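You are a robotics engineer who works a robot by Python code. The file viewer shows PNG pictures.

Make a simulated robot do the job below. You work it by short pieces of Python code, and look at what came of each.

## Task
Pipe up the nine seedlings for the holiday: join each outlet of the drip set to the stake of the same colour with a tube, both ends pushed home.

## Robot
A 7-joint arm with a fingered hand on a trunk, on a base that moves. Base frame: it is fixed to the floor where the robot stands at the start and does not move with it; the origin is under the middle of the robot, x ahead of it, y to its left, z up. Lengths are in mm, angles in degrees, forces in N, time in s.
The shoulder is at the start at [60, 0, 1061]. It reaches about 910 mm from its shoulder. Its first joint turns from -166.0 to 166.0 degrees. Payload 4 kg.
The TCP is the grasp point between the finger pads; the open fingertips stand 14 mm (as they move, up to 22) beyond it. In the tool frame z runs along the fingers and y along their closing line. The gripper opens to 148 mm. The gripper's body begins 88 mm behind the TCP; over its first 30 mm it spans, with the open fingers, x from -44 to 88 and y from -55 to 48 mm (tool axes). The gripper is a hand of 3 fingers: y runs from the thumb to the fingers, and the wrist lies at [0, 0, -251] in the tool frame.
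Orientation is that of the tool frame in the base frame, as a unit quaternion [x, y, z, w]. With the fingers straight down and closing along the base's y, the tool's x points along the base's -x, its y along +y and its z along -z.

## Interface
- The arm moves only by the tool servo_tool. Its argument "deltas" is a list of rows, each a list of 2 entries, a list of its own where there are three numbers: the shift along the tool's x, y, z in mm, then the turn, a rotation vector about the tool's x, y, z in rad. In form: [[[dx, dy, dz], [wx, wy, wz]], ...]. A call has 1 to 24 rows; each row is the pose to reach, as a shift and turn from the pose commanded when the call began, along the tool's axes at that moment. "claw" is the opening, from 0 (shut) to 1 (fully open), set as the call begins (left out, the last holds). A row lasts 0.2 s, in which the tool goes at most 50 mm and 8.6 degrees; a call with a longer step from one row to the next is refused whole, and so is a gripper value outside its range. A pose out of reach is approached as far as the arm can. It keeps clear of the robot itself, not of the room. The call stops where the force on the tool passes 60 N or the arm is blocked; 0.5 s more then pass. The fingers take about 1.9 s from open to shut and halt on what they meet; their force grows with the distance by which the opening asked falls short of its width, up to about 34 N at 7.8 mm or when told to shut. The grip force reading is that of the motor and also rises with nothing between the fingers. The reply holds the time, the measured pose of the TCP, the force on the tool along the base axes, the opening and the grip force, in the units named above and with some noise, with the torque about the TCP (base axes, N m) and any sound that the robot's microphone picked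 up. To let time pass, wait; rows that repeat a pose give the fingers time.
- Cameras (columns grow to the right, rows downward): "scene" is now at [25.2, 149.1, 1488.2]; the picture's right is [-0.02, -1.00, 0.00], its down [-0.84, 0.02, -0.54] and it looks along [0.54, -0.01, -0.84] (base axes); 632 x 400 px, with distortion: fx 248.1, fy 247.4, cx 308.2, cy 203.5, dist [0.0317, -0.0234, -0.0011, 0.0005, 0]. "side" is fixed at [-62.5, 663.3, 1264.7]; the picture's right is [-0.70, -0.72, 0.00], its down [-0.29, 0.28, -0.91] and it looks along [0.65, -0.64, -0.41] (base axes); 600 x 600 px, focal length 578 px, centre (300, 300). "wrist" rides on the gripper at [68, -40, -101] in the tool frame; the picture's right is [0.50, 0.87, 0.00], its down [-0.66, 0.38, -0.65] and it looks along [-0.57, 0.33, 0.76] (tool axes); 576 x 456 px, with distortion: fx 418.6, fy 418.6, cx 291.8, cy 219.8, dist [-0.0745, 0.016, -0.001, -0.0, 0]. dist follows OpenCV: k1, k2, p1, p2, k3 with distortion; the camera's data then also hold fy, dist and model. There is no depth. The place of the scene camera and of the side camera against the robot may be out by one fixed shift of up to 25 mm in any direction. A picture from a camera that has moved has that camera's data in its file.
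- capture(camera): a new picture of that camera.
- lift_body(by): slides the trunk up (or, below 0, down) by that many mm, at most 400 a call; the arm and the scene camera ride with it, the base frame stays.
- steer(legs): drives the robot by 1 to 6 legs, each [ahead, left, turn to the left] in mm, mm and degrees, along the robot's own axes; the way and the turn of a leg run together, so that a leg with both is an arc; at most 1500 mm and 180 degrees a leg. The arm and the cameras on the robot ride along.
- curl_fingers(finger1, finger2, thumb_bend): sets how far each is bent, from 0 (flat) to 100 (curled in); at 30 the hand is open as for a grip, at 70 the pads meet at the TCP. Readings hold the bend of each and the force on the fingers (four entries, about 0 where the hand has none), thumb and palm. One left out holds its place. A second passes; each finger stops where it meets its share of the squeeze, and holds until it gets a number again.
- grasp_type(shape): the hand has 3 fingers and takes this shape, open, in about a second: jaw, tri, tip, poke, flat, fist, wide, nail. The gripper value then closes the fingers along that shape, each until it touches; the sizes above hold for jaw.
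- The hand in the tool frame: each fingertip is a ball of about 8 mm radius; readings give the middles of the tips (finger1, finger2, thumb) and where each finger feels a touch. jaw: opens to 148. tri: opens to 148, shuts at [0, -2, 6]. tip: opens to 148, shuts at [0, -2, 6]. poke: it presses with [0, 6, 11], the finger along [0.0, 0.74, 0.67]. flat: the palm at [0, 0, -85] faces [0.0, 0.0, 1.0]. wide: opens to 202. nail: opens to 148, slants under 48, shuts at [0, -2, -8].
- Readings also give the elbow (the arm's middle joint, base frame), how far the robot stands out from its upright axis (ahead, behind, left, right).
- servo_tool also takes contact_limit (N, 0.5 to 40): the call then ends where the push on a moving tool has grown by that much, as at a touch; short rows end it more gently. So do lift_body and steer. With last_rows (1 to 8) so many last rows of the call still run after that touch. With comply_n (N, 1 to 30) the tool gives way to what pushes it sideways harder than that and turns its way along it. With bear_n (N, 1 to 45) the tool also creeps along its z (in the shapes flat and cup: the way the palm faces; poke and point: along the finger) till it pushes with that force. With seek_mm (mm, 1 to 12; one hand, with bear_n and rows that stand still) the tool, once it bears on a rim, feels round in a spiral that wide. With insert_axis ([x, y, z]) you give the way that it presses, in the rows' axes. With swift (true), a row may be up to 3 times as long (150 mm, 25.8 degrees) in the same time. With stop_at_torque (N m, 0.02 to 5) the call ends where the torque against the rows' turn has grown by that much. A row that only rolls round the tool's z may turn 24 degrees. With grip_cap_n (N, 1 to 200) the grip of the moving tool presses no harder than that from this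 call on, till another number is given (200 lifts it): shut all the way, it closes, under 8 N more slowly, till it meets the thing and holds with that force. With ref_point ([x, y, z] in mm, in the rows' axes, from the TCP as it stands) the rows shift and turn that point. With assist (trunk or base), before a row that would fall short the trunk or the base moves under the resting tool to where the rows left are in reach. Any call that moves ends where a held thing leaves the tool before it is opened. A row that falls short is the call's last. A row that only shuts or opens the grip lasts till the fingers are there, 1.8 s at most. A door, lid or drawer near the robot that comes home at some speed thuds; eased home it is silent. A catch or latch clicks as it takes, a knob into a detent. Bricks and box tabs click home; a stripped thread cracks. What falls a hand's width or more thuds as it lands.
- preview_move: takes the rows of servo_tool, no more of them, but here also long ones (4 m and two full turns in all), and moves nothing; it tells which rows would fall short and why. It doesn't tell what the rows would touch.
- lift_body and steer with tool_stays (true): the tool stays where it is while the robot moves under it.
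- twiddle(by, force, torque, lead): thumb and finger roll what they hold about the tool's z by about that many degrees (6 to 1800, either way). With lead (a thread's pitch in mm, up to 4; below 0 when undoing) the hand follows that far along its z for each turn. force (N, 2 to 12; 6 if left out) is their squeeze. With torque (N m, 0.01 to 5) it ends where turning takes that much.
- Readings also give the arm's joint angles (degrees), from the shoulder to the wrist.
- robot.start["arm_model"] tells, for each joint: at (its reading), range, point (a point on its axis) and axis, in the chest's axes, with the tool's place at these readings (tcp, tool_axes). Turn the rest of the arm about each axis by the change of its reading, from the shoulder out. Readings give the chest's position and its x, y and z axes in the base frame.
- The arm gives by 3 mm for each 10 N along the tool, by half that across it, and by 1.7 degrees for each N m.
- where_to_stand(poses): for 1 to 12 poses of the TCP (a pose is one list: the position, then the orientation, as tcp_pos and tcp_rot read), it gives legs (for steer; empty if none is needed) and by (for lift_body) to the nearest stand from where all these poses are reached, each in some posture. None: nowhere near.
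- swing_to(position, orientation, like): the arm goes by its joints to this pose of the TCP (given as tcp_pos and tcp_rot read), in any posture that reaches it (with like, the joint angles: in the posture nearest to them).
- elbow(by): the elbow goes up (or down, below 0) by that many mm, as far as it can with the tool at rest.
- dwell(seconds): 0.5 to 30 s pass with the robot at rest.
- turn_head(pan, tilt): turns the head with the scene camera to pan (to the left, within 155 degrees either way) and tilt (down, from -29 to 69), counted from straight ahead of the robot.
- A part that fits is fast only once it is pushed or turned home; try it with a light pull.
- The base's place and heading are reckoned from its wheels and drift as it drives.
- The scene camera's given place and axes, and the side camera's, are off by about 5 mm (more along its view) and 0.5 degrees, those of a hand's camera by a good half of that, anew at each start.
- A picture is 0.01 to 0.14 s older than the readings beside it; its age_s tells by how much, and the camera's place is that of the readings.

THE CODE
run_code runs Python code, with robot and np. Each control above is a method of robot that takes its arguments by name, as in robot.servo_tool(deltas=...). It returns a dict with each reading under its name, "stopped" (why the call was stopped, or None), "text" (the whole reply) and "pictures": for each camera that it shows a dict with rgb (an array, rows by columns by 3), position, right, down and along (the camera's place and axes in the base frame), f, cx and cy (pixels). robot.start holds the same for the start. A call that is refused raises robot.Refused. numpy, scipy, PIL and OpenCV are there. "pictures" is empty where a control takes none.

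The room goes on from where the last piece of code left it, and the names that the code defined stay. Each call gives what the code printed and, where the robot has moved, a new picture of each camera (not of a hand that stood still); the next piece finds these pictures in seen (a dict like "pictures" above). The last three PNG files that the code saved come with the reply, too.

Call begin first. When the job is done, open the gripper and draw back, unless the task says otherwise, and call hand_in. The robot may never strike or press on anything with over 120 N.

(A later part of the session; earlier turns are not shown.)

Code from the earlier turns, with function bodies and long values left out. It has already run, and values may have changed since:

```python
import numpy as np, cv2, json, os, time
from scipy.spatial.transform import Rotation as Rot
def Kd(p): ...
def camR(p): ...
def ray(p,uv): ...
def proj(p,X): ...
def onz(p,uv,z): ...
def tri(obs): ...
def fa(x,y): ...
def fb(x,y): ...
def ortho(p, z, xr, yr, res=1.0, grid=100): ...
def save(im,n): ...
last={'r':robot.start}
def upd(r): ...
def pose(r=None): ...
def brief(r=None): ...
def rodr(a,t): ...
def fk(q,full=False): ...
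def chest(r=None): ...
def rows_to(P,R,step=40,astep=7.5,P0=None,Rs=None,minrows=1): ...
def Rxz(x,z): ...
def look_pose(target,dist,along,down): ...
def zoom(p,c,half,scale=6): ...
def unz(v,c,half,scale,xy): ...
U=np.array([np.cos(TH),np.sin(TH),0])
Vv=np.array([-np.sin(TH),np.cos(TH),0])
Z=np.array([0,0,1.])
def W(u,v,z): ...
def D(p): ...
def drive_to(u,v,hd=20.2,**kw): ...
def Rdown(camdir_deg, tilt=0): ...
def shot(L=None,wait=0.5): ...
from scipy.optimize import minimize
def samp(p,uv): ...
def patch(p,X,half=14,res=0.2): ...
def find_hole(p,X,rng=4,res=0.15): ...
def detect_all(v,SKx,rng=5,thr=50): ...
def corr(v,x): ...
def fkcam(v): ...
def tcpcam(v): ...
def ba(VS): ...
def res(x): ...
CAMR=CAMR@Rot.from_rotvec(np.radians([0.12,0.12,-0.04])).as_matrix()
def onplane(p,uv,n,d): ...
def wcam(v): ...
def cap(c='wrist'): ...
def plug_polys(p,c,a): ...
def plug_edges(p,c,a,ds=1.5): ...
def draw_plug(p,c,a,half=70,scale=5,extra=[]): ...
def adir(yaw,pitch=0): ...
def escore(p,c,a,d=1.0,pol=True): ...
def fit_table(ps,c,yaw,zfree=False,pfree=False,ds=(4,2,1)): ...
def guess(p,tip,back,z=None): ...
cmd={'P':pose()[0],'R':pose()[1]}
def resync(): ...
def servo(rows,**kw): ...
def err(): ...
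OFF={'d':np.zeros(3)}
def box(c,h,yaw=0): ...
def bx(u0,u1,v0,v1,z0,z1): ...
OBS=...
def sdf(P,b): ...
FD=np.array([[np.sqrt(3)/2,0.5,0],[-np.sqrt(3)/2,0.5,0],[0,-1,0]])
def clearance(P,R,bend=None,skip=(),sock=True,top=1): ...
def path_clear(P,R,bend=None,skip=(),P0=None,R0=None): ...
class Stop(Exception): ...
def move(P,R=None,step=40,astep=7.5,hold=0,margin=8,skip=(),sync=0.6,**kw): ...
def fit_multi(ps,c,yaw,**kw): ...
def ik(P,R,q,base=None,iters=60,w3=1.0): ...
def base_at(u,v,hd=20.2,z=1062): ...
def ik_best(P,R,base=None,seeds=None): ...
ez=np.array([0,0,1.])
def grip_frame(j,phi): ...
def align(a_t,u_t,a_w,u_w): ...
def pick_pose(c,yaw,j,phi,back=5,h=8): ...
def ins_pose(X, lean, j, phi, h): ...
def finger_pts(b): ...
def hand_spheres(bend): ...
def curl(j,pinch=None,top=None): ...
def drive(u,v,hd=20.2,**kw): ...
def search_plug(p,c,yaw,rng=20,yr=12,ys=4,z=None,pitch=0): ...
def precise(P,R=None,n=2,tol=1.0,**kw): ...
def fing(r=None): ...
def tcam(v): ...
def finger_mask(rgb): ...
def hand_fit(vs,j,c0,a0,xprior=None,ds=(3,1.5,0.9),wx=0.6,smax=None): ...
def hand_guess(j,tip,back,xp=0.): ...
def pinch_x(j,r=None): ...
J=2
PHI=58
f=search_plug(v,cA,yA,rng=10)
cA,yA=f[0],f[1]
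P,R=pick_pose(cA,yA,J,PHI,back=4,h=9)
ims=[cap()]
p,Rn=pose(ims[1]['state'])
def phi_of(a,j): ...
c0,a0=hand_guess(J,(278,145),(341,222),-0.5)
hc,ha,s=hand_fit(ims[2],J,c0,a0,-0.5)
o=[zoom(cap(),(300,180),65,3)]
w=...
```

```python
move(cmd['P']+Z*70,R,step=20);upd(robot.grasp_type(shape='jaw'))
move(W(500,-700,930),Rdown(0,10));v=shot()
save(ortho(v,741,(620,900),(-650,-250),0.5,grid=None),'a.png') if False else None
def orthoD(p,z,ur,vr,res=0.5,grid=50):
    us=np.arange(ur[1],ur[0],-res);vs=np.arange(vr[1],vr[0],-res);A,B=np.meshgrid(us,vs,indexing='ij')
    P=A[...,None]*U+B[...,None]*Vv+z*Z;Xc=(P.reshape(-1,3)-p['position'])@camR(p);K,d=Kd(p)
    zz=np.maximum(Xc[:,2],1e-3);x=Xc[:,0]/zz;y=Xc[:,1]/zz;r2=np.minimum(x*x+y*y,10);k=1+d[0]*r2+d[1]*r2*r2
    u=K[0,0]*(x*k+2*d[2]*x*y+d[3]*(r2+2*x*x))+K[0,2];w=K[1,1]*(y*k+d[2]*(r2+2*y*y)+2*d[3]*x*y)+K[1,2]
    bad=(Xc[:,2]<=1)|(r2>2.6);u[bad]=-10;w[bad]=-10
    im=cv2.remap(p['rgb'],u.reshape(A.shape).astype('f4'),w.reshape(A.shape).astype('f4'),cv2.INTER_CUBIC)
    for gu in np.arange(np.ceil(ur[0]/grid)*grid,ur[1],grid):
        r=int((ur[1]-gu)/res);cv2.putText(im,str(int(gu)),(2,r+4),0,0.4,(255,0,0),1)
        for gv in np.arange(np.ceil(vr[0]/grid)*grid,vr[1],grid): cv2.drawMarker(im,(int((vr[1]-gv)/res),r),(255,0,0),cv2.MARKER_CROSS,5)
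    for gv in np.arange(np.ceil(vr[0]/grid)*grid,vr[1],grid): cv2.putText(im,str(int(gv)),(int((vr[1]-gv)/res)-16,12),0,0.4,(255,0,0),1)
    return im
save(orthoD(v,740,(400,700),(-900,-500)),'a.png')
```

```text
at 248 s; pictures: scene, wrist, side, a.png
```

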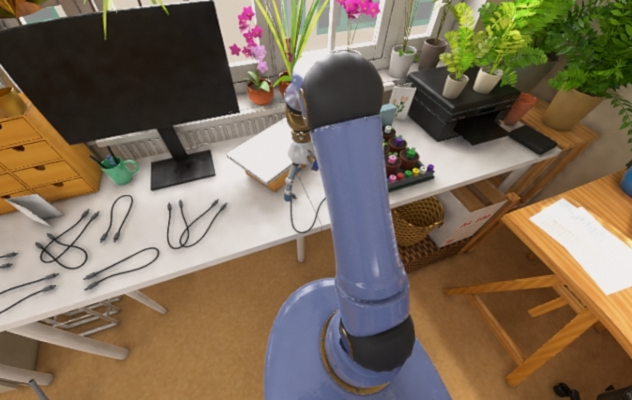

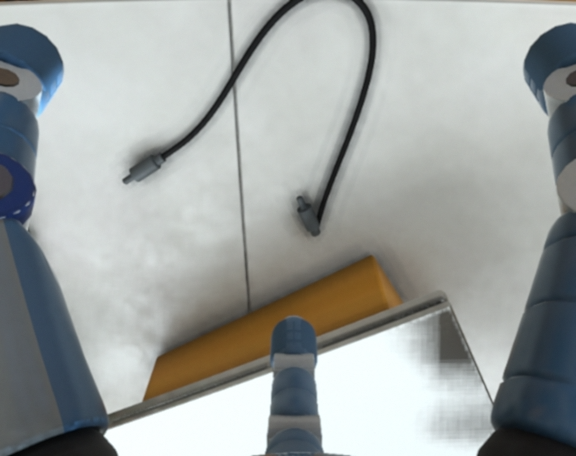

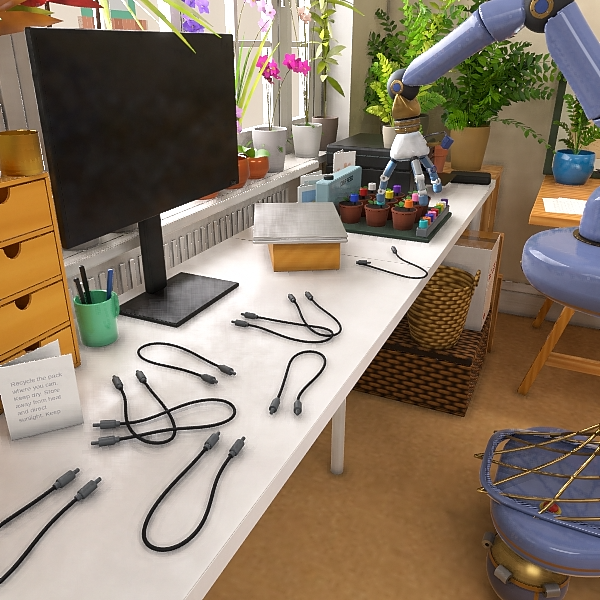

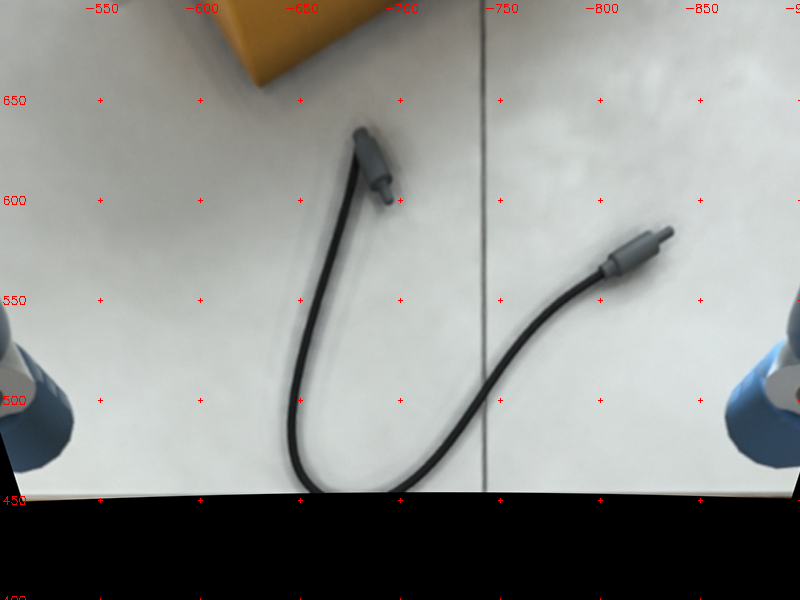

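```python
def vpose(c,yaw,j,sg,back=0,h=9.3,phi=0):
    # pinch pose; sg=+1: pin toward the tucked finger
    return pick_pose(c,yaw if sg>0 else yaw+180,j,phi,back=back*sg,h=h)
def choose_v(c,yaw,phi=0,pref=None):
    out=[]
    for j in (0,1,2):
        for sg in (1,-1):
            P,R=vpose(c,yaw,j,sg,phi=phi);b=[61,61,61];b[j]=100
            w=(cmd['R'].inv()*R).magnitude()
            q,e=ik(P,R,last['r']['joint angles'],iters=40)
            camdir=np.degrees(np.arctan2(*(D(R.apply(CAMR[:,2]))[[1,0]])))
            out.append((j,sg,round(np.degrees(w)),round(camdir),clearance(P,R,b,skip=['desk']),np.round(q),round(e,1)))
    return out
c,y=guess(v,(124,182),(163,158));f=search_plug(v,c,y,rng=6);print(D(f[0]),f[1:]);cA,yA=f[0],f[1]
for o in choose_v(cA,yA): print(o)
```

```text
[ 572.76 -816.03  741.  ] (np.float64(-58.345422727985934), np.float64(0.0), np.float64(0.7547517418861389))
(0, 1, 178, -178, (59.4, 'laptop', 'cam'), array([  5.,  58., -19.,  82.,  24.,  44.,  85.]), np.float64(0.0))
(0, -1, 10, 2, (83.5, 'bar', 'f2_0'), array([ 16.,  55.,  -1.,  85.,   1.,  40., -79.]), np.float64(0.0))
(1, 1, 59, -58, (88.7, 'tray', 'f1_0'), array([ 13.,  57.,  -7.,  81.,   9.,  42., -26.]), np.float64(0.0))
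(1, -1, 122, 122, (82.2, 'pots', 'cam'), array([  45.,   66.,   47.,   85.,  -56.,   54., -164.]), np.float64(0.0))
(2, 1, 62, 62, (63.4, 'o_cyan', 'cam'), array([  28.,   58.,   17.,   81.,  -21.,   44., -126.]), np.float64(0.0))
(2, -1, 119, -118, (65.3, 'laptop', 'cam'), array([  8.,  56., -13.,  85.,  16.,  41.,  30.]), np.float64(0.0))
at 248 s; pictures: none, as the robot has not moved
```

```python
def holding(r=None,n=2):
    r=r or last['r'];return sum(x>1.5 for x in (r['finger forces'][0],r['finger forces'][1],r['finger forces'][4]))>=n
def vpick(c,yaw,j,sg,back=1,op=61,sq=76,skip=('desk',)):
    P,R=vpose(c,yaw,j,sg,back)
    if pose()[0][2]<P[2]+80: move(cmd['P']+Z*(P[2]+80-pose()[0][2]))
    if last['r']['bend'][j]<95: curl(j,50,100)
    curl(j,op)
    move(P+Z*90,R)
    cd=R.apply(CAMR[:,2]);cd[2]=0;cd/=np.linalg.norm(cd)
    move(P+Z*35+cd*8,R,skip=skip);v=shot()
    f=search_plug(v,c,yaw,rng=14,yr=8);print('plug',D(f[0]),np.round(f[1:],2),'shift',D(f[0]-c));im=[draw_plug(v,f[0],adir(f[1]),70,3)]
    if f[3]<0.4: save(im[0],'a.png');raise Stop('poor fit')
    c,yaw=f[0],f[1];P,R=vpose(c,yaw,j,sg,back)
    precise(P+Z*15,R,skip=skip)
    r=move(P-Z*6,R,step=1.5,contact_limit=2.5,skip=skip);dz=pose()[0][2]-P[2];print('touch dz',round(dz,1));im.append(draw_plug(cap(),c,adir(yaw),70,3))
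    if dz>3: fing();save(np.hstack(im),'a.png');raise Stop('early touch')
    curl(j,72);curl(j,sq);fing()
    move(cmd['P']+Z*25,R,step=6,skip=skip);fing();im.append(zoom(cap(),(300,180),70,3));save(np.hstack(im),'a.png')
    if not holding(): raise Stop('not held')
    return c,yaw,R
J,SG=2,1
cA,yA,Rp=vpick(cA,yA,J,SG)
```

```text
plug [ 572.06 -815.91  741.  ] [-56.47   0.     0.55] shift [-0.7   0.13  0.  ]
  move: stopped stopped in row 13: the force on the tool changed by as much as was asked; the commanded pose now lies on the row's line, as far along as the tool got err 6.9 0.4
touch dz 0.2
  bend [67.0, 69.0, 100.0] tips [[12.3, 4.2, 6.7], [-11.4, 0.3, 5.7], [-0.1, 27.8, -39.9]] touch [[6.9, 4.5, 9.3], [-6.5, 1.6, 7.2], None] ff [10.0, 7.7, 0.0, 0.0, 0.0, 0.0] F [-0.5, 0.2, 2.4] gf 9.1
  bend [67.0, 69.0, 100.0] tips [[12.3, 4.2, 6.7], [-11.4, 0.3, 5.7], [-0.5, 28.4, -39.0]] touch [[6.7, 3.2, 6.5], [-5.5, 1.9, 7.1], None] ff [7.3, 7.2, 0.1, 0.0, 0.0, 0.0] F [-0.3, 0.5, 0.1] gf 7.4
at 262 s; pictures: scene, wrist, side, a.png
```

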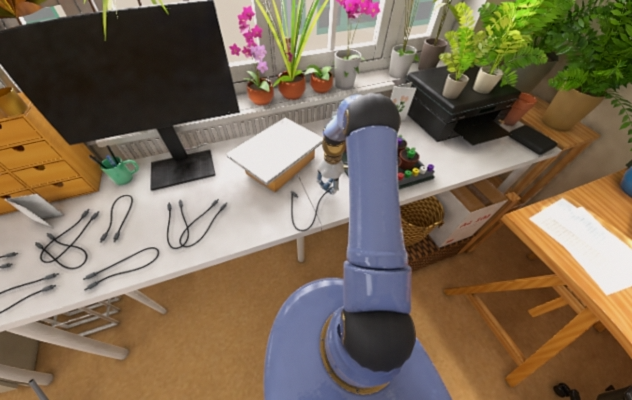

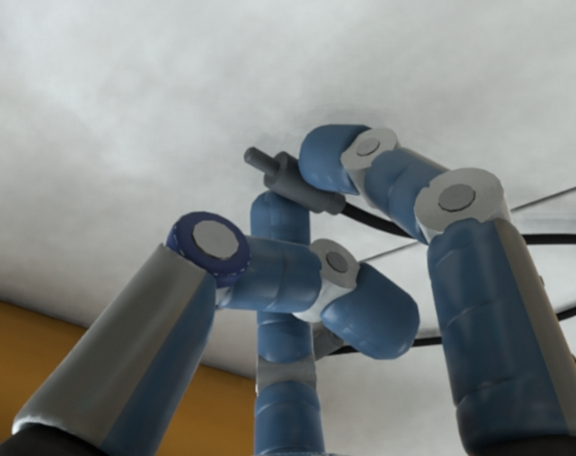

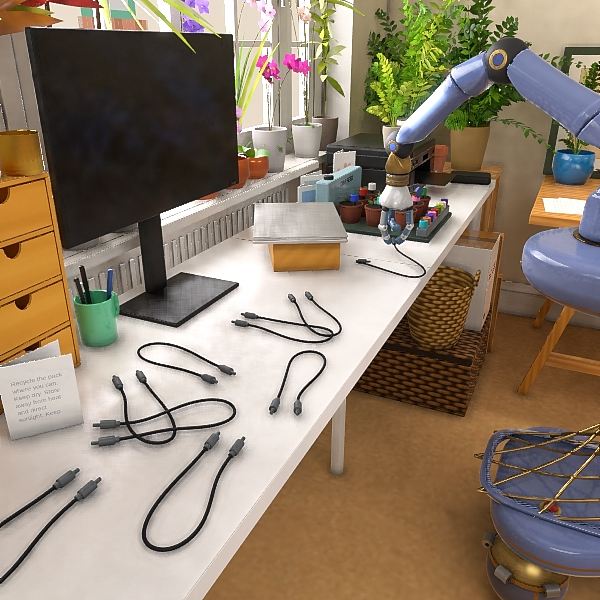

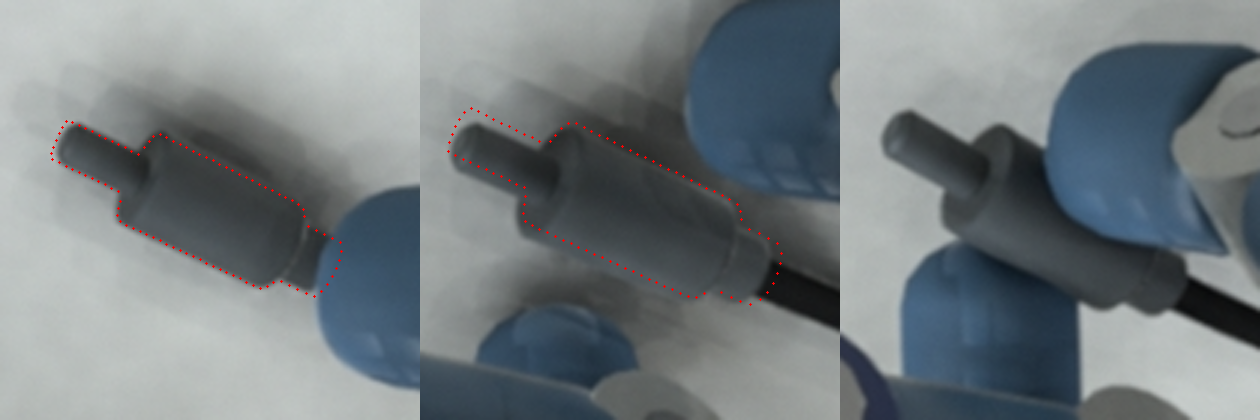

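```python
def Ryaw(yaw,j,sg): return vpose(np.zeros(3),yaw,j,sg)[1]
move(W(540,-790,1040),Rp,step=30);fing()
Rs=Ryaw(-140,J,SG)
move(W(520,-780,1060),Rs,step=30);fing();s1=cap('side')
move(W(500,-780,930),Rs,step=25);s2=cap('side')
move(W(450,-790,800),Rs,step=20);fing();s3=cap('side')
save(np.hstack([zoom(s,(400,210),(70,110),3) for s in (s1,s2,s3)]),'a.png')
```

```text
bend [67.0, 69.0, 100.0] tips [[12.3, 4.2, 6.7], [-11.4, 0.3, 5.7], [-0.5, 28.4, -39.0]] touch [[7.4, 2.9, 7.4], [-4.8, 2.0, 6.6], None] ff [7.3, 7.1, 0.1, 0.0, 0.0, 0.0] F [0.0, 0.8, -0.6] gf 7.2
  bend [67.0, 69.0, 100.0] tips [[12.1, 3.2, 7.4], [-11.4, 0.3, 5.7], [-0.5, 28.4, -39.0]] touch [[7.1, 3.2, 6.6], [-6.2, 1.9, 7.4], None] ff [7.4, 7.0, 0.0, 0.0, 0.0, 0.0] F [-0.6, 0.1, -0.9] gf 6.8
  bend [67.0, 69.0, 100.0] tips [[12.1, 3.2, 7.4], [-11.4, 0.3, 5.7], [-0.5, 28.4, -39.0]] touch [[7.4, 3.0, 8.3], [-4.6, 1.8, 7.1], None] ff [7.2, 6.9, 0.0, 0.0, 0.0, 0.1] F [-0.1, -0.4, -0.2] gf 7.4
at 274 s; pictures: scene, wrist, side, a.png
```

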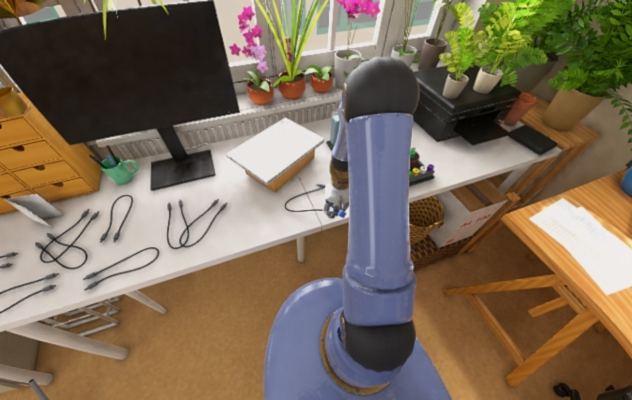

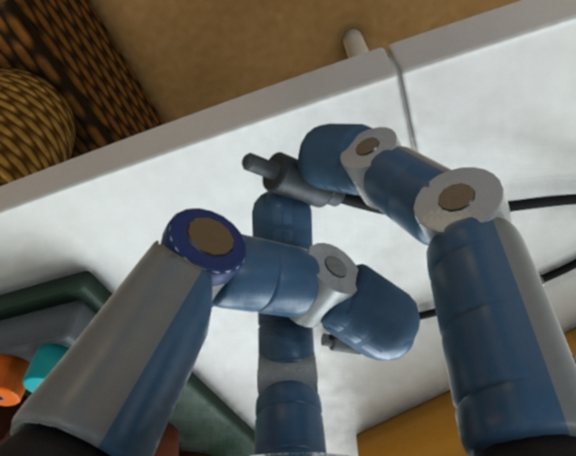

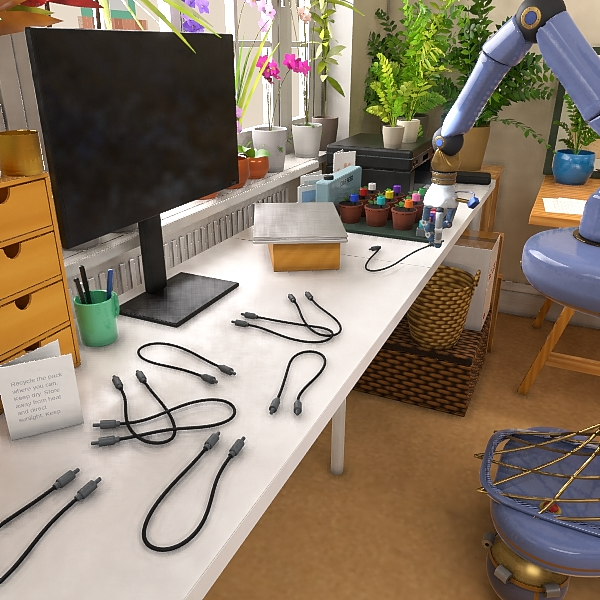

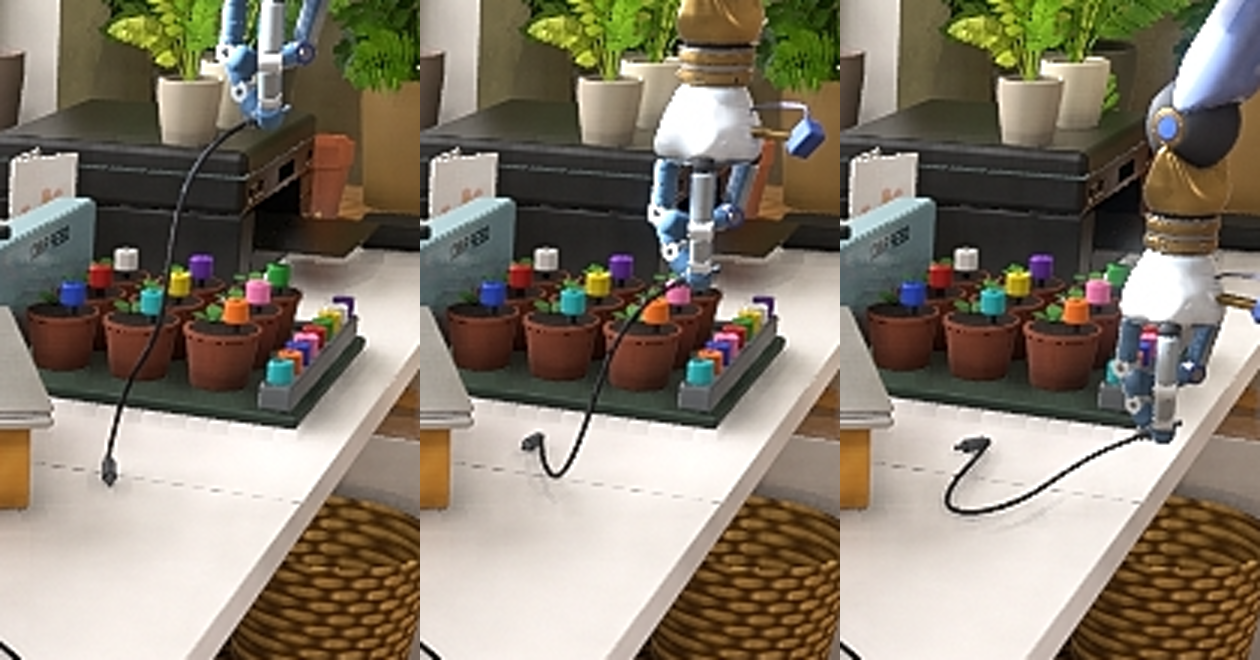

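```python
move(W(403,-800,760),Rs,step=12,skip=['desk']);move(W(403,-800,738),Rs,step=8,skip=['desk']);fing()
curl(J,60);fing();ims=[shot()]
move(cmd['P']+Z*50,step=15,skip=['desk']);upd(robot.grasp_type(shape='jaw'));ims.append(shot())
save(np.hstack([w['rgb'] for w in ims]),'a.png')
```

```text
bend [67.0, 69.0, 100.0] tips [[12.1, 3.2, 7.4], [-9.5, 1.9, 6.9], [-0.5, 28.4, -39.0]] touch [[7.2, 2.9, 8.6], [-5.1, 2.5, 7.1], None] ff [7.1, 7.2, 0.1, 0.1, 0.0, 0.1] F [-0.1, 0.2, 0.8] gf 7.4
  bend [60.0, 60.0, 99.0] tips [[24.1, 13.5, 5.8], [-24.3, 13.0, 5.4], [-0.3, 27.9, -38.4]] touch None ff [0.0, 0.0, 0.0, 0.0, 0.1, 0.0] F [0.3, 0.5, -1.0] gf 0.1
at 288 s; pictures: scene, wrist, side, a.png
```

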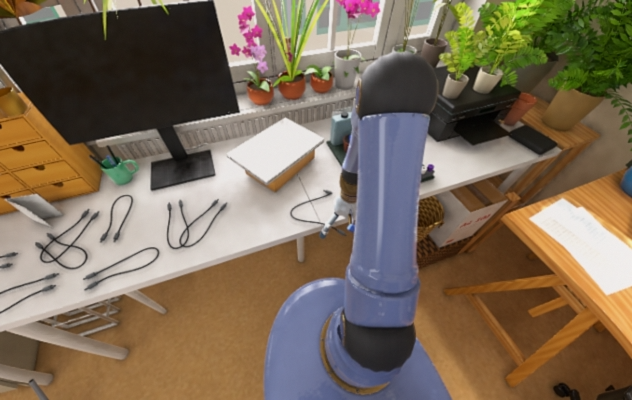

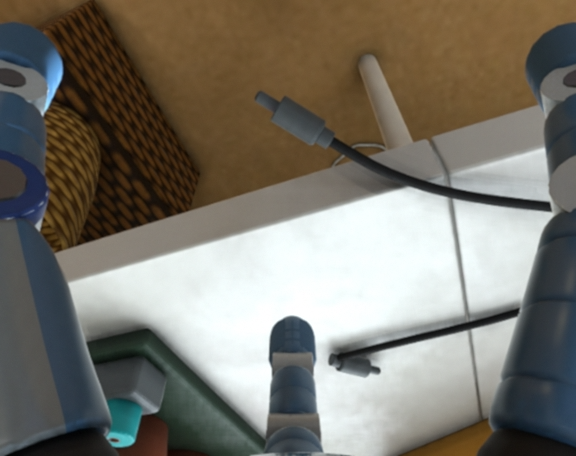

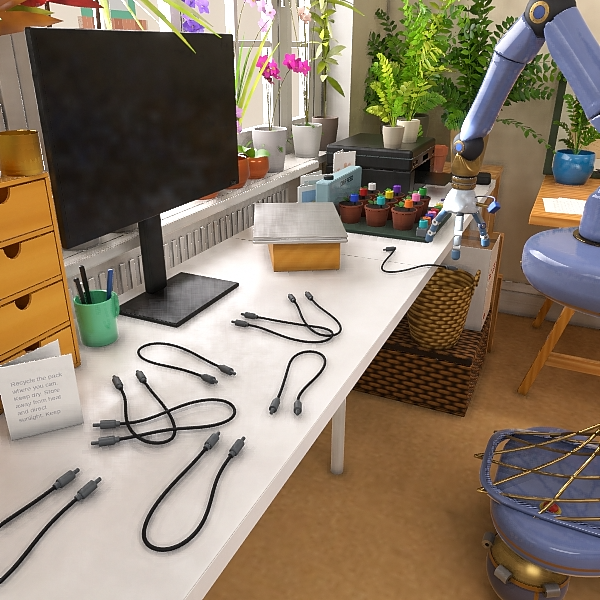

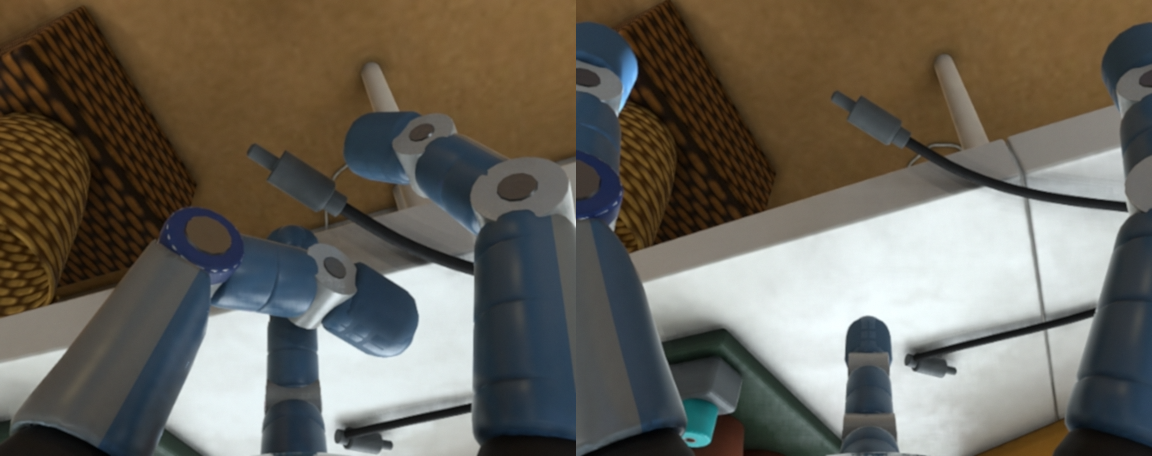

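```python
def plugness(v):
    if 'pl' not in v:
        f=cv2.GaussianBlur(v['rgb'].astype('f4'),(0,0),0.7);r,g,b=f[...,0],f[...,1],f[...,2];m=f.mean(2)+1e-3
        rb=(b-r)/(m+15);gg=(g-(r+b)/2)/(m+15)
        v['pl']=(np.exp(-((rb-0.07)/0.16)**4-(gg/0.09)**4)/(1+np.exp((m-150)/10))/(1+np.exp((30-m)/4))).astype('f4')
    return v['pl']
def s1(im,uv):
    uv=np.asarray(uv,'f4').reshape(1,-1,2);return cv2.remap(im,uv[...,0],uv[...,1],cv2.INTER_LINEAR)[0]
def vscore(v,c,a,d):
    x,n,i=plug_edges(v,c,a);pl=plugness(v)
    if 'fm' not in v: v['fm']=cv2.dilate(finger_mask(v['rgb']),np.ones((3,3),'u1')).astype('f4')
    g=np.tanh(np.linalg.norm(samp(v,x+n*d)-samp(v,x-n*d),axis=1)/1.7/25)
    pi=s1(pl,x-n*max(d,1.5));po=s1(pl,x+n*max(d,1.5));m=s1(v['fm'],x-n*1.5)
    return ((1-m)*(g*(0.3+0.7*pi)+0.5*(pi-po))+m*0.35).mean()/1.5
def fit3d(vs,c0,a0,ds=(4,2,1),prior=None):
    a0=a0/np.linalg.norm(a0);e1=np.cross(a0,[0.3,0.5,0.81]);e1/=np.linalg.norm(e1);e2=np.cross(a0,e1)
    def un(y):
        a=a0+np.radians(3*y[3])*e1+np.radians(3*y[4])*e2;return c0+y[0]*e1+y[1]*e2+y[2]*a0,a/np.linalg.norm(a)
    y=np.zeros(5)
    for d in ds:
        def f(y):
            c,a=un(y);return -np.mean([vscore(v,c,a,d) for v in vs])+(prior(c,a) if prior else 0)
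        for rep in range(2):
            s=minimize(f,y,method='Nelder-Mead',options=dict(initial_simplex=np.vstack([y,y+np.eye(5)*d*0.45*(1-2*rep)]),xatol=0.04,fatol=2e-4));y=s.x
    c,a=un(y);return c,a,-s.fun
def search2d(v,c,a,rng=25,rots=(-20,-10,0,10,20)):
    pl=plugness(v);d=c-v['position'];dist=np.linalg.norm(d);d=d/dist;n=int(rng*418.6/dist);M=n+200
    P=cv2.copyMakeBorder(pl,M,M,M,M,cv2.BORDER_CONSTANT);best=None;uv0=proj(v,c)
    for ro in rots:
        aa=Rot.from_rotvec(d*np.radians(ro)).apply(a);x,nr,i=plug_edges(v,c,aa);acc=0
        for xx,sg in ((x-nr*2,1),(x+nr*2.5,-0.8)):
            for p,q in np.round(xx).astype(int)+M:
                if n<=p<P.shape[1]-n and n<=q<P.shape[0]-n: acc=acc+sg*P[q-n:q+n+1,p-n:p+n+1]
        acc=acc/len(x);k,l=np.unravel_index(acc.argmax(),acc.shape)
        if best is None or acc.max()>best[0]: best=(acc.max(),uv0+[l-n,k-n],aa,d)
    return best
def yp(a): return np.round([np.degrees(np.arctan2(a@Vv,a@U)),np.degrees(np.arcsin(np.clip(a[2],-1,1)))],1)
def locate(vs,c,a,rng=25,rots=(-20,-10,0,10,20),show='a.png'):
    B=[search2d(v,c,a,rng,rots) for v in vs]
    c1,e=tri([(v,b[1]) for v,b in zip(vs,B)])
    N=np.array([np.cross(b[2],b[3]) for b in B]);A=N.T@N+0.03*(np.eye(3)-np.outer(a,a));a1=np.linalg.eigh(A)[1][:,0];a1*=np.sign(a1@a)
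    c2,a2,s=fit3d(vs,c1,a1);print('locate',[round(float(b[0]),2) for b in B],e,'->',D(c2),yp(a2),round(s,2))
    if show: save(np.hstack([draw_plug(v,c2,a2,60,3) for v in vs]),show)
    return c2,a2,s
va=ims[1]
move(W(395,-800,770),Ryaw(-140+60,J,SG),skip=['desk']);vb=shot();print(last['r']['joint angles'])
c,a,s=locate([va,vb],W(400,-802,722),adir(-140,-20))
```

```text
[30.1, 35.6, 8.7, 125.7, -15.5, 19.4, -109.3]
locate [0.6, 0.58] [array([0.4, 1.3]), array([ 0.8, -1.1])] -> [ 411.   -800.26  719.69] [-137.5  -17.5] 0.54
at 291 s; pictures: scene, wrist, side, a.png
```

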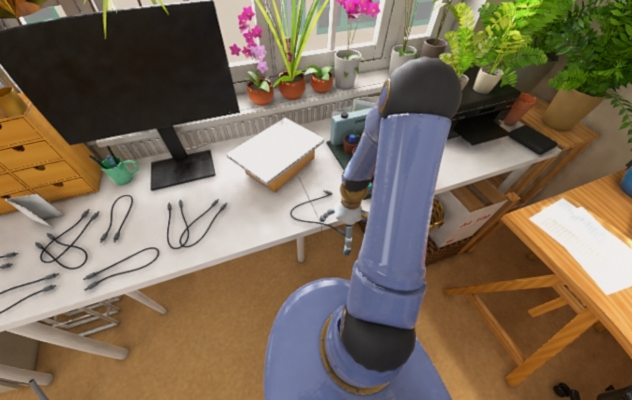

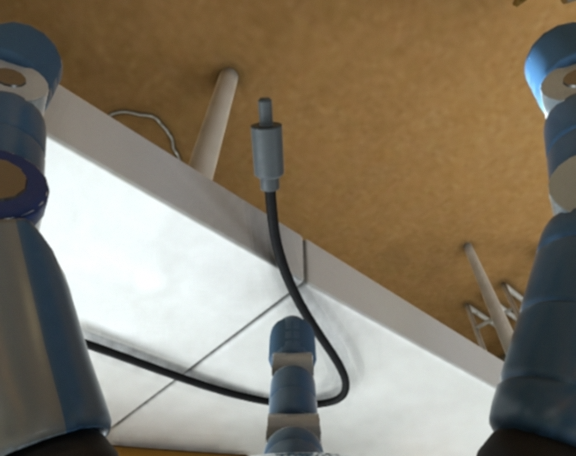

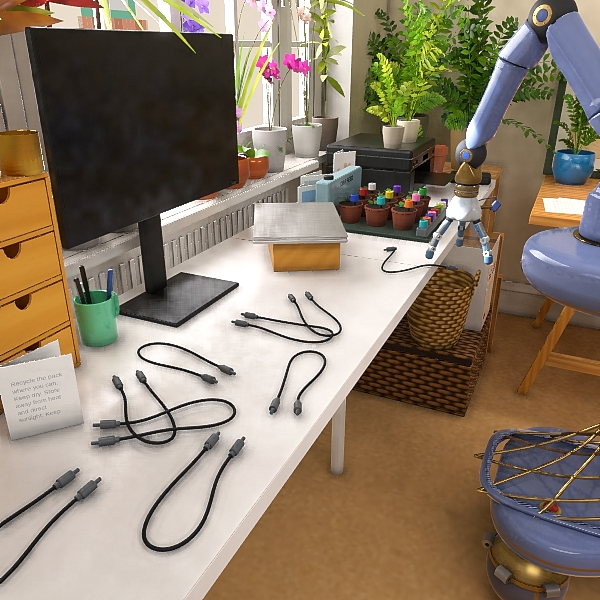

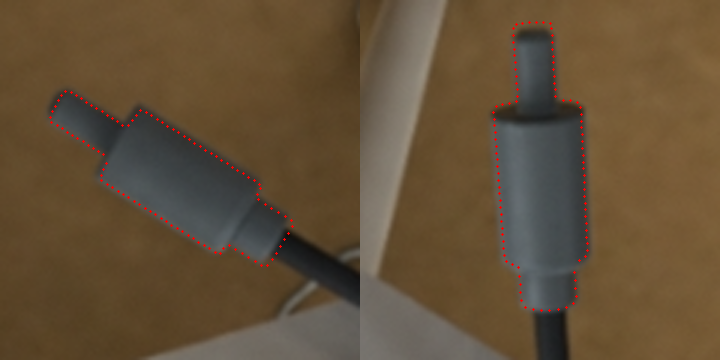

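```python
e_=onz(vb,[(47,138),(305,284),(494,386)],735);print('edge',D(e_))
OBS['desk']=bx(448,1100,-2000,720,710,735)
def tri_options(c,a,back=4.5,b=60,maxang=38,tube=None,n=8,minel=0,wdev=0.35):
    out=[];S,N=hand_spheres([b]*3);X=c-a*back
    e1=np.cross(a,[0.01,0.02,1]);e1/=np.linalg.norm(e1);e2=np.cross(a,e1)
    if tube is None: tube=np.array([c-a*s for s in np.arange(18,50,5.)])
    for dev in np.arange(0,maxang+0.1,5):
        for az in np.radians(np.arange(0,360,20)) if dev else [0]:
            z=a*np.cos(np.radians(dev))+np.sin(np.radians(dev))*(e1*np.cos(az)+e2*np.sin(az))
            if -z[2]<np.sin(np.radians(minel)): continue
            Rb=Rxz(e1,z)
            for ro in range(0,120,10):
                R=Rb*Rot.from_euler('z',ro,degrees=True);P=X-R.apply(6*ez)
                Xs=P+R.apply(S[:,:3]);Xd=D(Xs-OFF['d'])
                cl=min((sdf(Xd,OBS[k])-S[:,3]).min() for k in ('desk','laptop','tray','bar','pots'))
                ct=(np.linalg.norm(Xs[:,None]-tube[None],axis=2)-S[:,3:4]).min()-2
                out.append((min(cl,14)+min(ct,8)*0.7-wdev*dev,round(cl,1),round(ct,1),dev,yp(z),P,R))
    out.sort(key=lambda t:-t[0]);return out[:n]
def best_sym(P,R,base=None):
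    out=[]
    for k in range(3):
        Rk=R*Rot.from_euler('z',120*k,degrees=True);q,e=ik(P,Rk,last['r']['joint angles'],base,iters=40)
        out.append((k,Rk,np.round(q),round(float(e),1),clearance(P,Rk,[60]*3),round(np.degrees((cmd['R'].inv()*Rk).magnitude()))))
    return out
opts=tri_options(c,a)
for o in opts: print(round(o[0],1),o[1:5])
for o in best_sym(*opts[0][5:]): print(o[0],o[2:])
```

```text
edge [[ 453.19 -872.44  735.  ]
 [ 452.41 -742.98  735.  ]
 [ 449.71 -571.96  735.  ]]
-6.4 (np.float64(0.3), np.float64(15.5), np.float64(35.0), array([-104.3,  -36.7]))
-10.0 (np.float64(-3.3), np.float64(15.5), np.float64(35.0), array([-113.1,  -46.1]))
-10.1 (np.float64(-3.4), np.float64(14.1), np.float64(35.0), array([-104.3,  -36.7]))
-10.4 (np.float64(-5.5), np.float64(16.1), np.float64(30.0), array([-117.7,  -42.3]))
-10.9 (np.float64(-6.0), np.float64(14.7), np.float64(30.0), array([-109.8,  -34.5]))
-10.9 (np.float64(-6.0), np.float64(15.8), np.float64(30.0), array([-109.8,  -34.5]))
-11.0 (np.float64(-7.8), np.float64(15.5), np.float64(25.0), array([-115. ,  -32.1]))
-11.3 (np.float64(-4.6), np.float64(12.2), np.float64(35.0), array([-128.2,  -51.7]))
0 (array([-45.,  77., -44., 107.,  -1.,  37.,   5.]), 0.0, (0.3, 'desk', 'f0_0'), 98)
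1 (array([  16.,   68.,   29.,  107.,  -81.,   80., -172.]), 34.3, (0.3, 'desk', 'f2_0'), 157)
2 (array([-16.,  63.,  -9., 107., -53.,  52., -75.]), 0.0, (0.3, 'desk', 'f1_0'), 63)
at 291 s; pictures: none, as the robot has not moved
```

```python
OBS['desk']=bx(452,1100,-2000,720,710,735)
move(cmd['P']+Z*20);curl(J,50,100);curl(J,60)
a_t,u_t,m=grip_frame(J,0);Rg=align(a_t,u_t,a,Z);Pg=c-a*1-Rg.apply(m+ez*0.5)
print(clearance(Pg,Rg,top=2))
move(Pg+Z*40,Rg,skip=['desk']);precise(Pg,Rg,step=10,margin=1);ims=[shot()]
curl(J,72);curl(J,76);fing();ims.append(cap())
if holding():
    Rs=align(a_t,u_t,adir(-170,-30),Z)
    move(W(395,-790,735),Rg,step=8,margin=1);move(W(378,-760,708),Rs,step=8,astep=5,margin=1);fing()
    curl(J,60);ims.append(shot())
    move(cmd['P']-Rs.apply(ez)*50,step=15,margin=1);upd(robot.grasp_type(shape='jaw'));va=shot()
save(np.hstack([zoom(w,(300,180),90,2) for w in ims]),'a.png')
```

```text
[(10.1, 'desk', 'f1_2'), (115.9, 'tray', 'f1_0')]
  bend [69.0, 68.0, 100.0] tips [[11.1, 1.1, 5.9], [-10.7, 1.5, 6.0], [0.0, 29.7, -39.0]] touch [[5.1, 1.6, 5.1], [-5.8, 2.2, 5.1], None] ff [10.0, 9.7, 0.0, 0.0, 0.0, 0.0] F [-0.1, -0.1, 0.2] gf 9.7
  bend [69.0, 68.0, 100.0] tips [[11.1, 1.1, 5.9], [-10.7, 1.5, 6.0], [0.5, 29.2, -39.8]] touch [[6.6, 2.3, 4.4], [-5.8, 1.6, 4.7], None] ff [9.6, 9.5, 0.0, 0.0, 0.1, 0.0] F [-0.6, -0.3, 0.4] gf 9.6
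  move: stopped None err 32.4 0.1
time_s: 307.1
tcp_pos: [611.6, -588.5, 723.0]
tcp_rot: [0.483, 0.837, 0.225, 0.128]
contact_force: [0.0, -0.2, 0.5]
moment: [-0.01, -0.02, -0.04]
gripper_width: 37.4
gripper_force: 0.1
shape: fingers
bend: [60.0, 60.0, 100.0]
finger forces: [0.1, 0.0, 0.1, 0.1, 0.1, 0.0]
fingertips: [[22.9, 12.7, 5.7], [-23.1, 12.6, 5.9], [-0.2, 28.8, -38.2]]
joint angles: [79.3, 62.2, 41.9, 146.8, 14.6, -33.4, -83.7]
elbow: [459.4, -851.7, 1193.6]
out of reach, approached as far as the arm can: row 2 (row 2: joint 4 at its end (1 is at the shoulder); short by 8.0 mm and 0.0 degrees)
joints allow a turn about the tool's z of: [330.0, -250.0]
trunk travel left (down, up): [-495.0, 95.0]
robot x, y, heading: [224.4, -615.3, 19.6]
stands out: [408.0, 327.0, 315.0, 382.0]
chest position: [225.2, -614.4, 1061.3]
chest axes: [[0.943, 0.3327, 0.0], [-0.3327, 0.943, 0.0], [0.0001, 0.0, 1.0]]
head pan, tilt: [-19.9, 52.0]
Traceback (most recent call last):
  File "code46", line 12, in <module>
    move(cmd['P']-Rs.apply(ez)*50,step=15,margin=1);upd(robot.grasp_type(shape='jaw'));va=shot()
    ~~~~^^^^^^^^^^^^^^^^^^^^^^^^^^^^^^^^^^^^^^^^^^^
  File "code24", line 63, in move
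    if 'contact_limit' not in kw and (r['stopped'] or e>15 or ea>5): print(r['text']);raise Stop('move failed')
                                                                                      ^^^^^^^^^^^^^^^^^^^^^^^^^
Stop: move failed
at 307 s; pictures: scene, wrist, side
```

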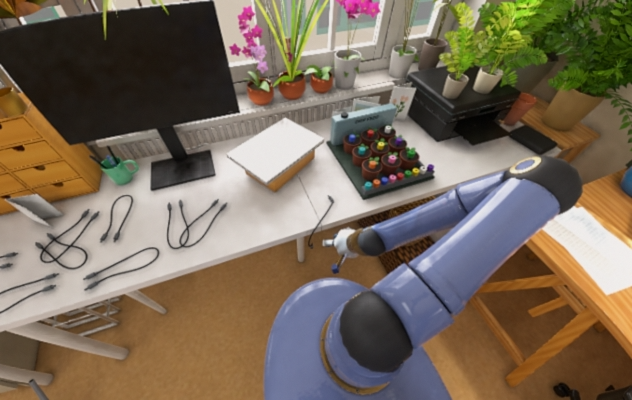

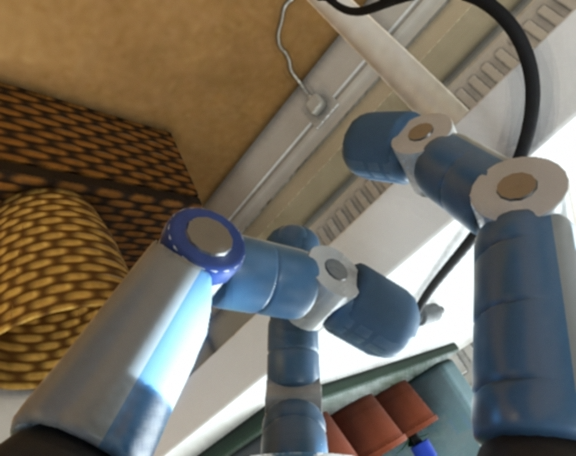

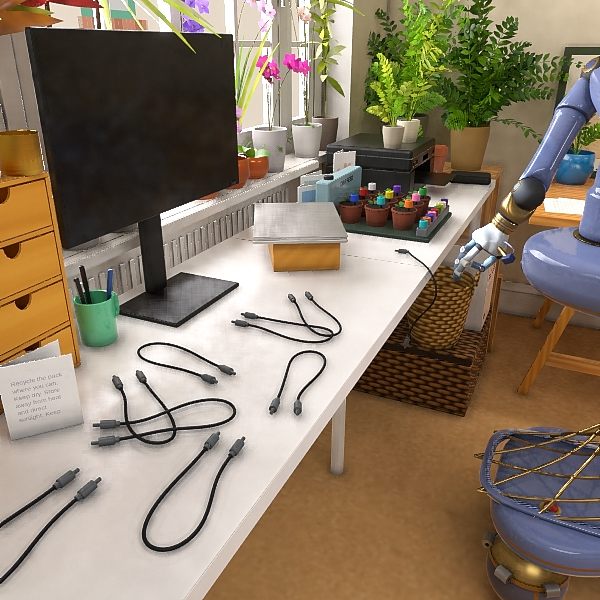

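```python
sn,sdn=seen['scene'],seen['side']
save(np.hstack([zoom(sn,(322,222),(40,45),9),zoom(sdn,(425,295),(50,67),6)[:810] if False else cv2.resize(zoom(sdn,(425,295),(50,60),7),(675,810))]),'a.png')
save(np.hstack([w['rgb'] for w in ims[1:]]),'b.png')
print(D(onz(sn,[(331,198)],730)),D(onz(sdn,[(401,251)],730)))
```

```text
[[ 581.75 -841.97  730.  ]] [[ 578.23 -869.62  730.  ]]
at 307 s; pictures: a.png, b.png
```

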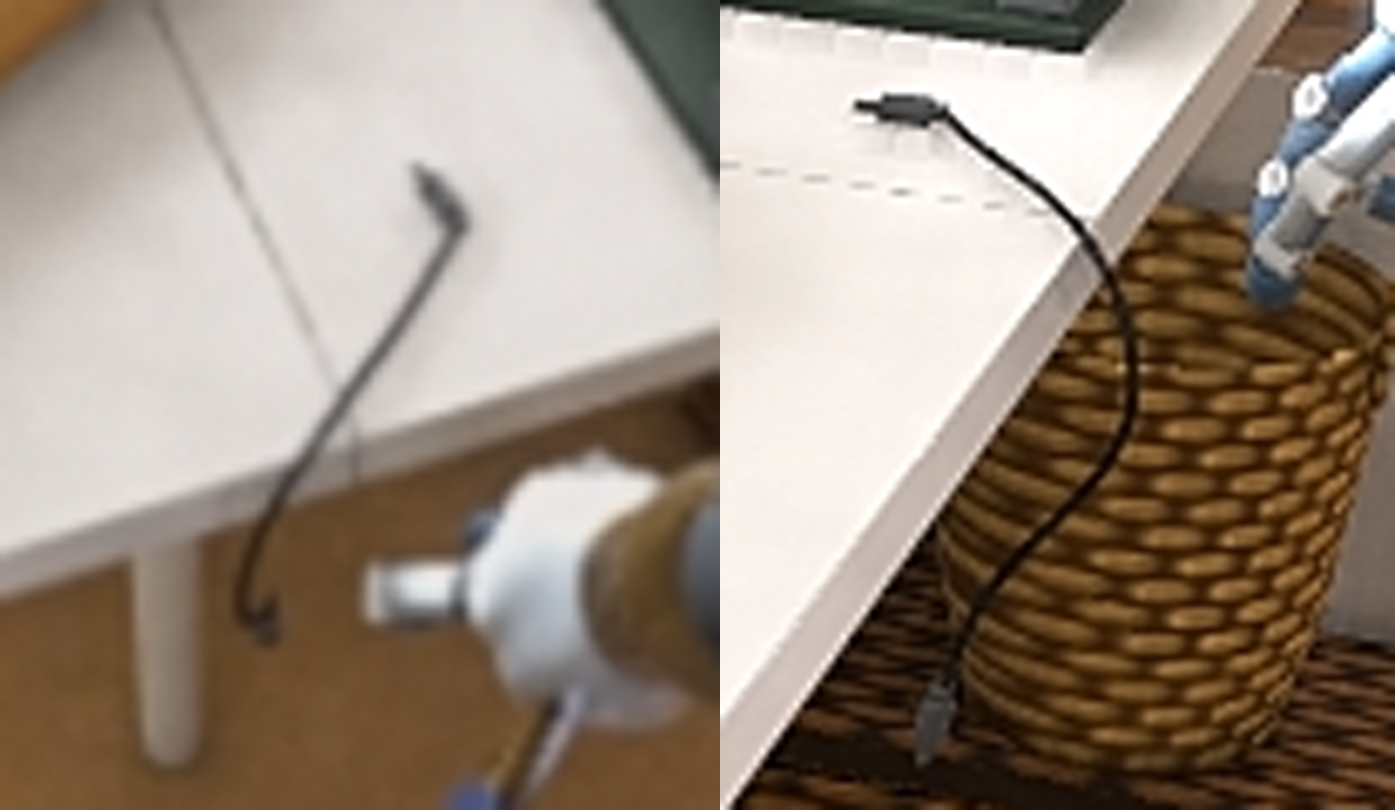

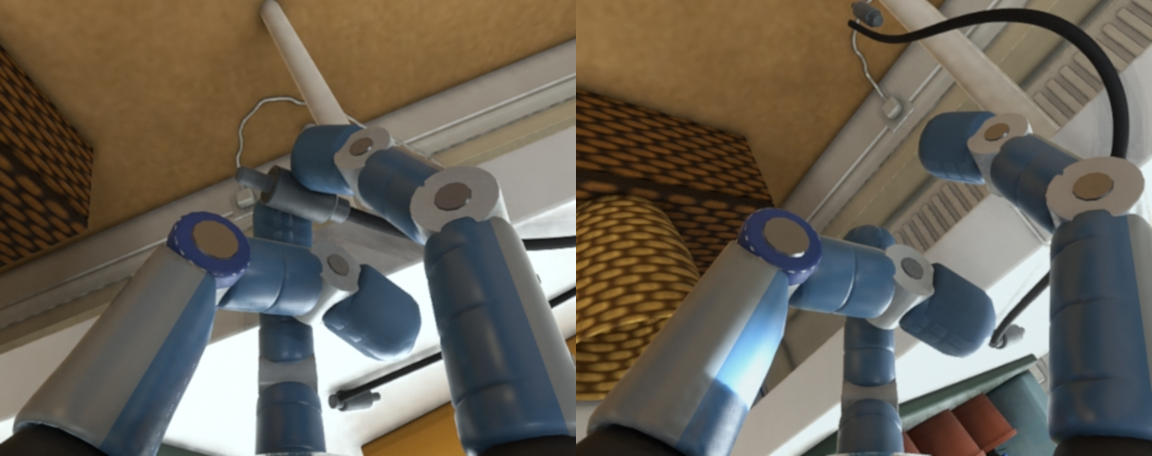

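```python
s0=cap('side')
def dark(s): 
    g=s['rgb'].astype('f4').mean(2);return int((g[246:268,390:426]<110).sum())
d0,d1=dark(sdn),dark(s0);diff=np.abs(s0['rgb'][246:268,390:426].astype(int)-sdn['rgb'][246:268,390:426]).mean()
print(d0,d1,diff)
if d1>10 and diff>4:
    resync();Rv=Ryaw(-170,J,SG)
    r1=rows_to(W(400,-765,775),Rot.concatenate([cmd['R'],Rv]).mean(),45,8,cmd['P'],cmd['R'])
    Pm=W(400,-765,775);Rm=Rot.concatenate([cmd['R'],Rv]).mean();Pe=W(488,-758,762);rows=list(r1)
    for t in (0.34,0.67,1):
        rows.append([cmd['R'].inv().apply(Pm+(Pe-Pm)*t-cmd['P']).tolist(),(cmd['R'].inv()*Rm*Rot.from_rotvec((Rm.inv()*Rv).as_rotvec()*t)).as_rotvec().tolist()])
    servo(rows,claw=0.03);move(W(488,-758,745),Rv,step=4,contact_limit=3,margin=None)
s1_=cap('side');brief()
save(np.hstack([zoom(s,(425,295),(50,70),5) for s in (s0,s1_)]),'a.png')
```

```text
73 74 1.67003367003367
t 307.1 pos [611.6, -588.5, 723.0] rot [0.483, 0.837, 0.225, 0.128] F [0.0, -0.2, 0.5] w 37.4 gf 0.1 stop None
at 309 s; pictures: a.png
```

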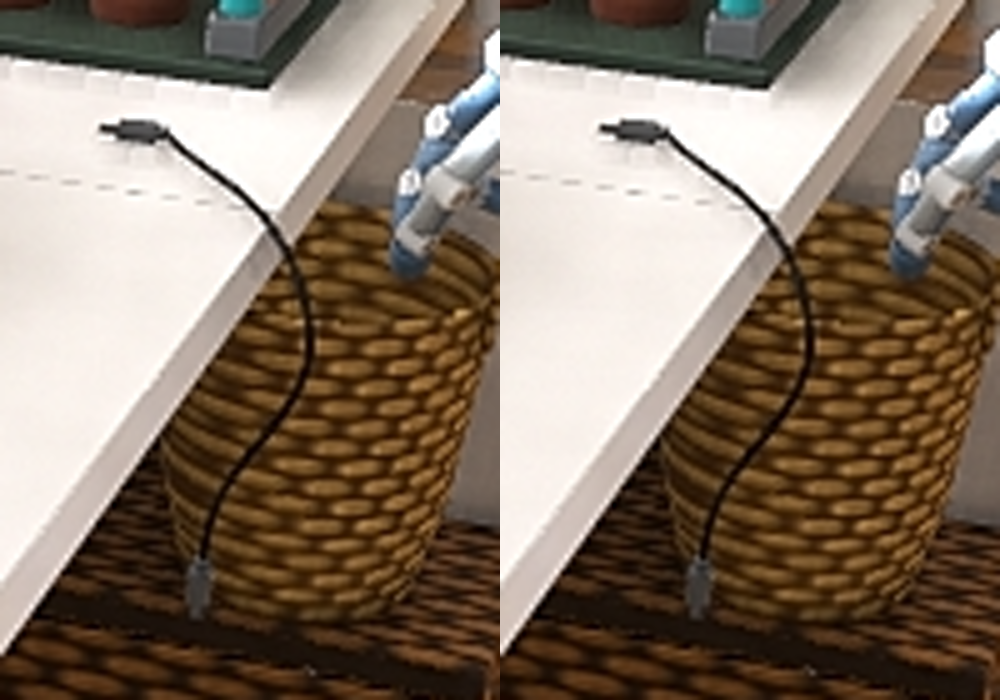

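```python
resync()
move(W(400,-790,790),cmd['R'],step=20,margin=1)
move(W(500,-830,850),Rdown(0));v=shot();print(last['r']['joint angles'])
save(orthoD(v,741,(430,650),(-950,-680),0.4),'a.png')
```

```text
[21.9, 36.0, 1.4, 101.2, -0.9, 42.7, -81.0]
at 313 s; pictures: scene, wrist, side, a.png
```

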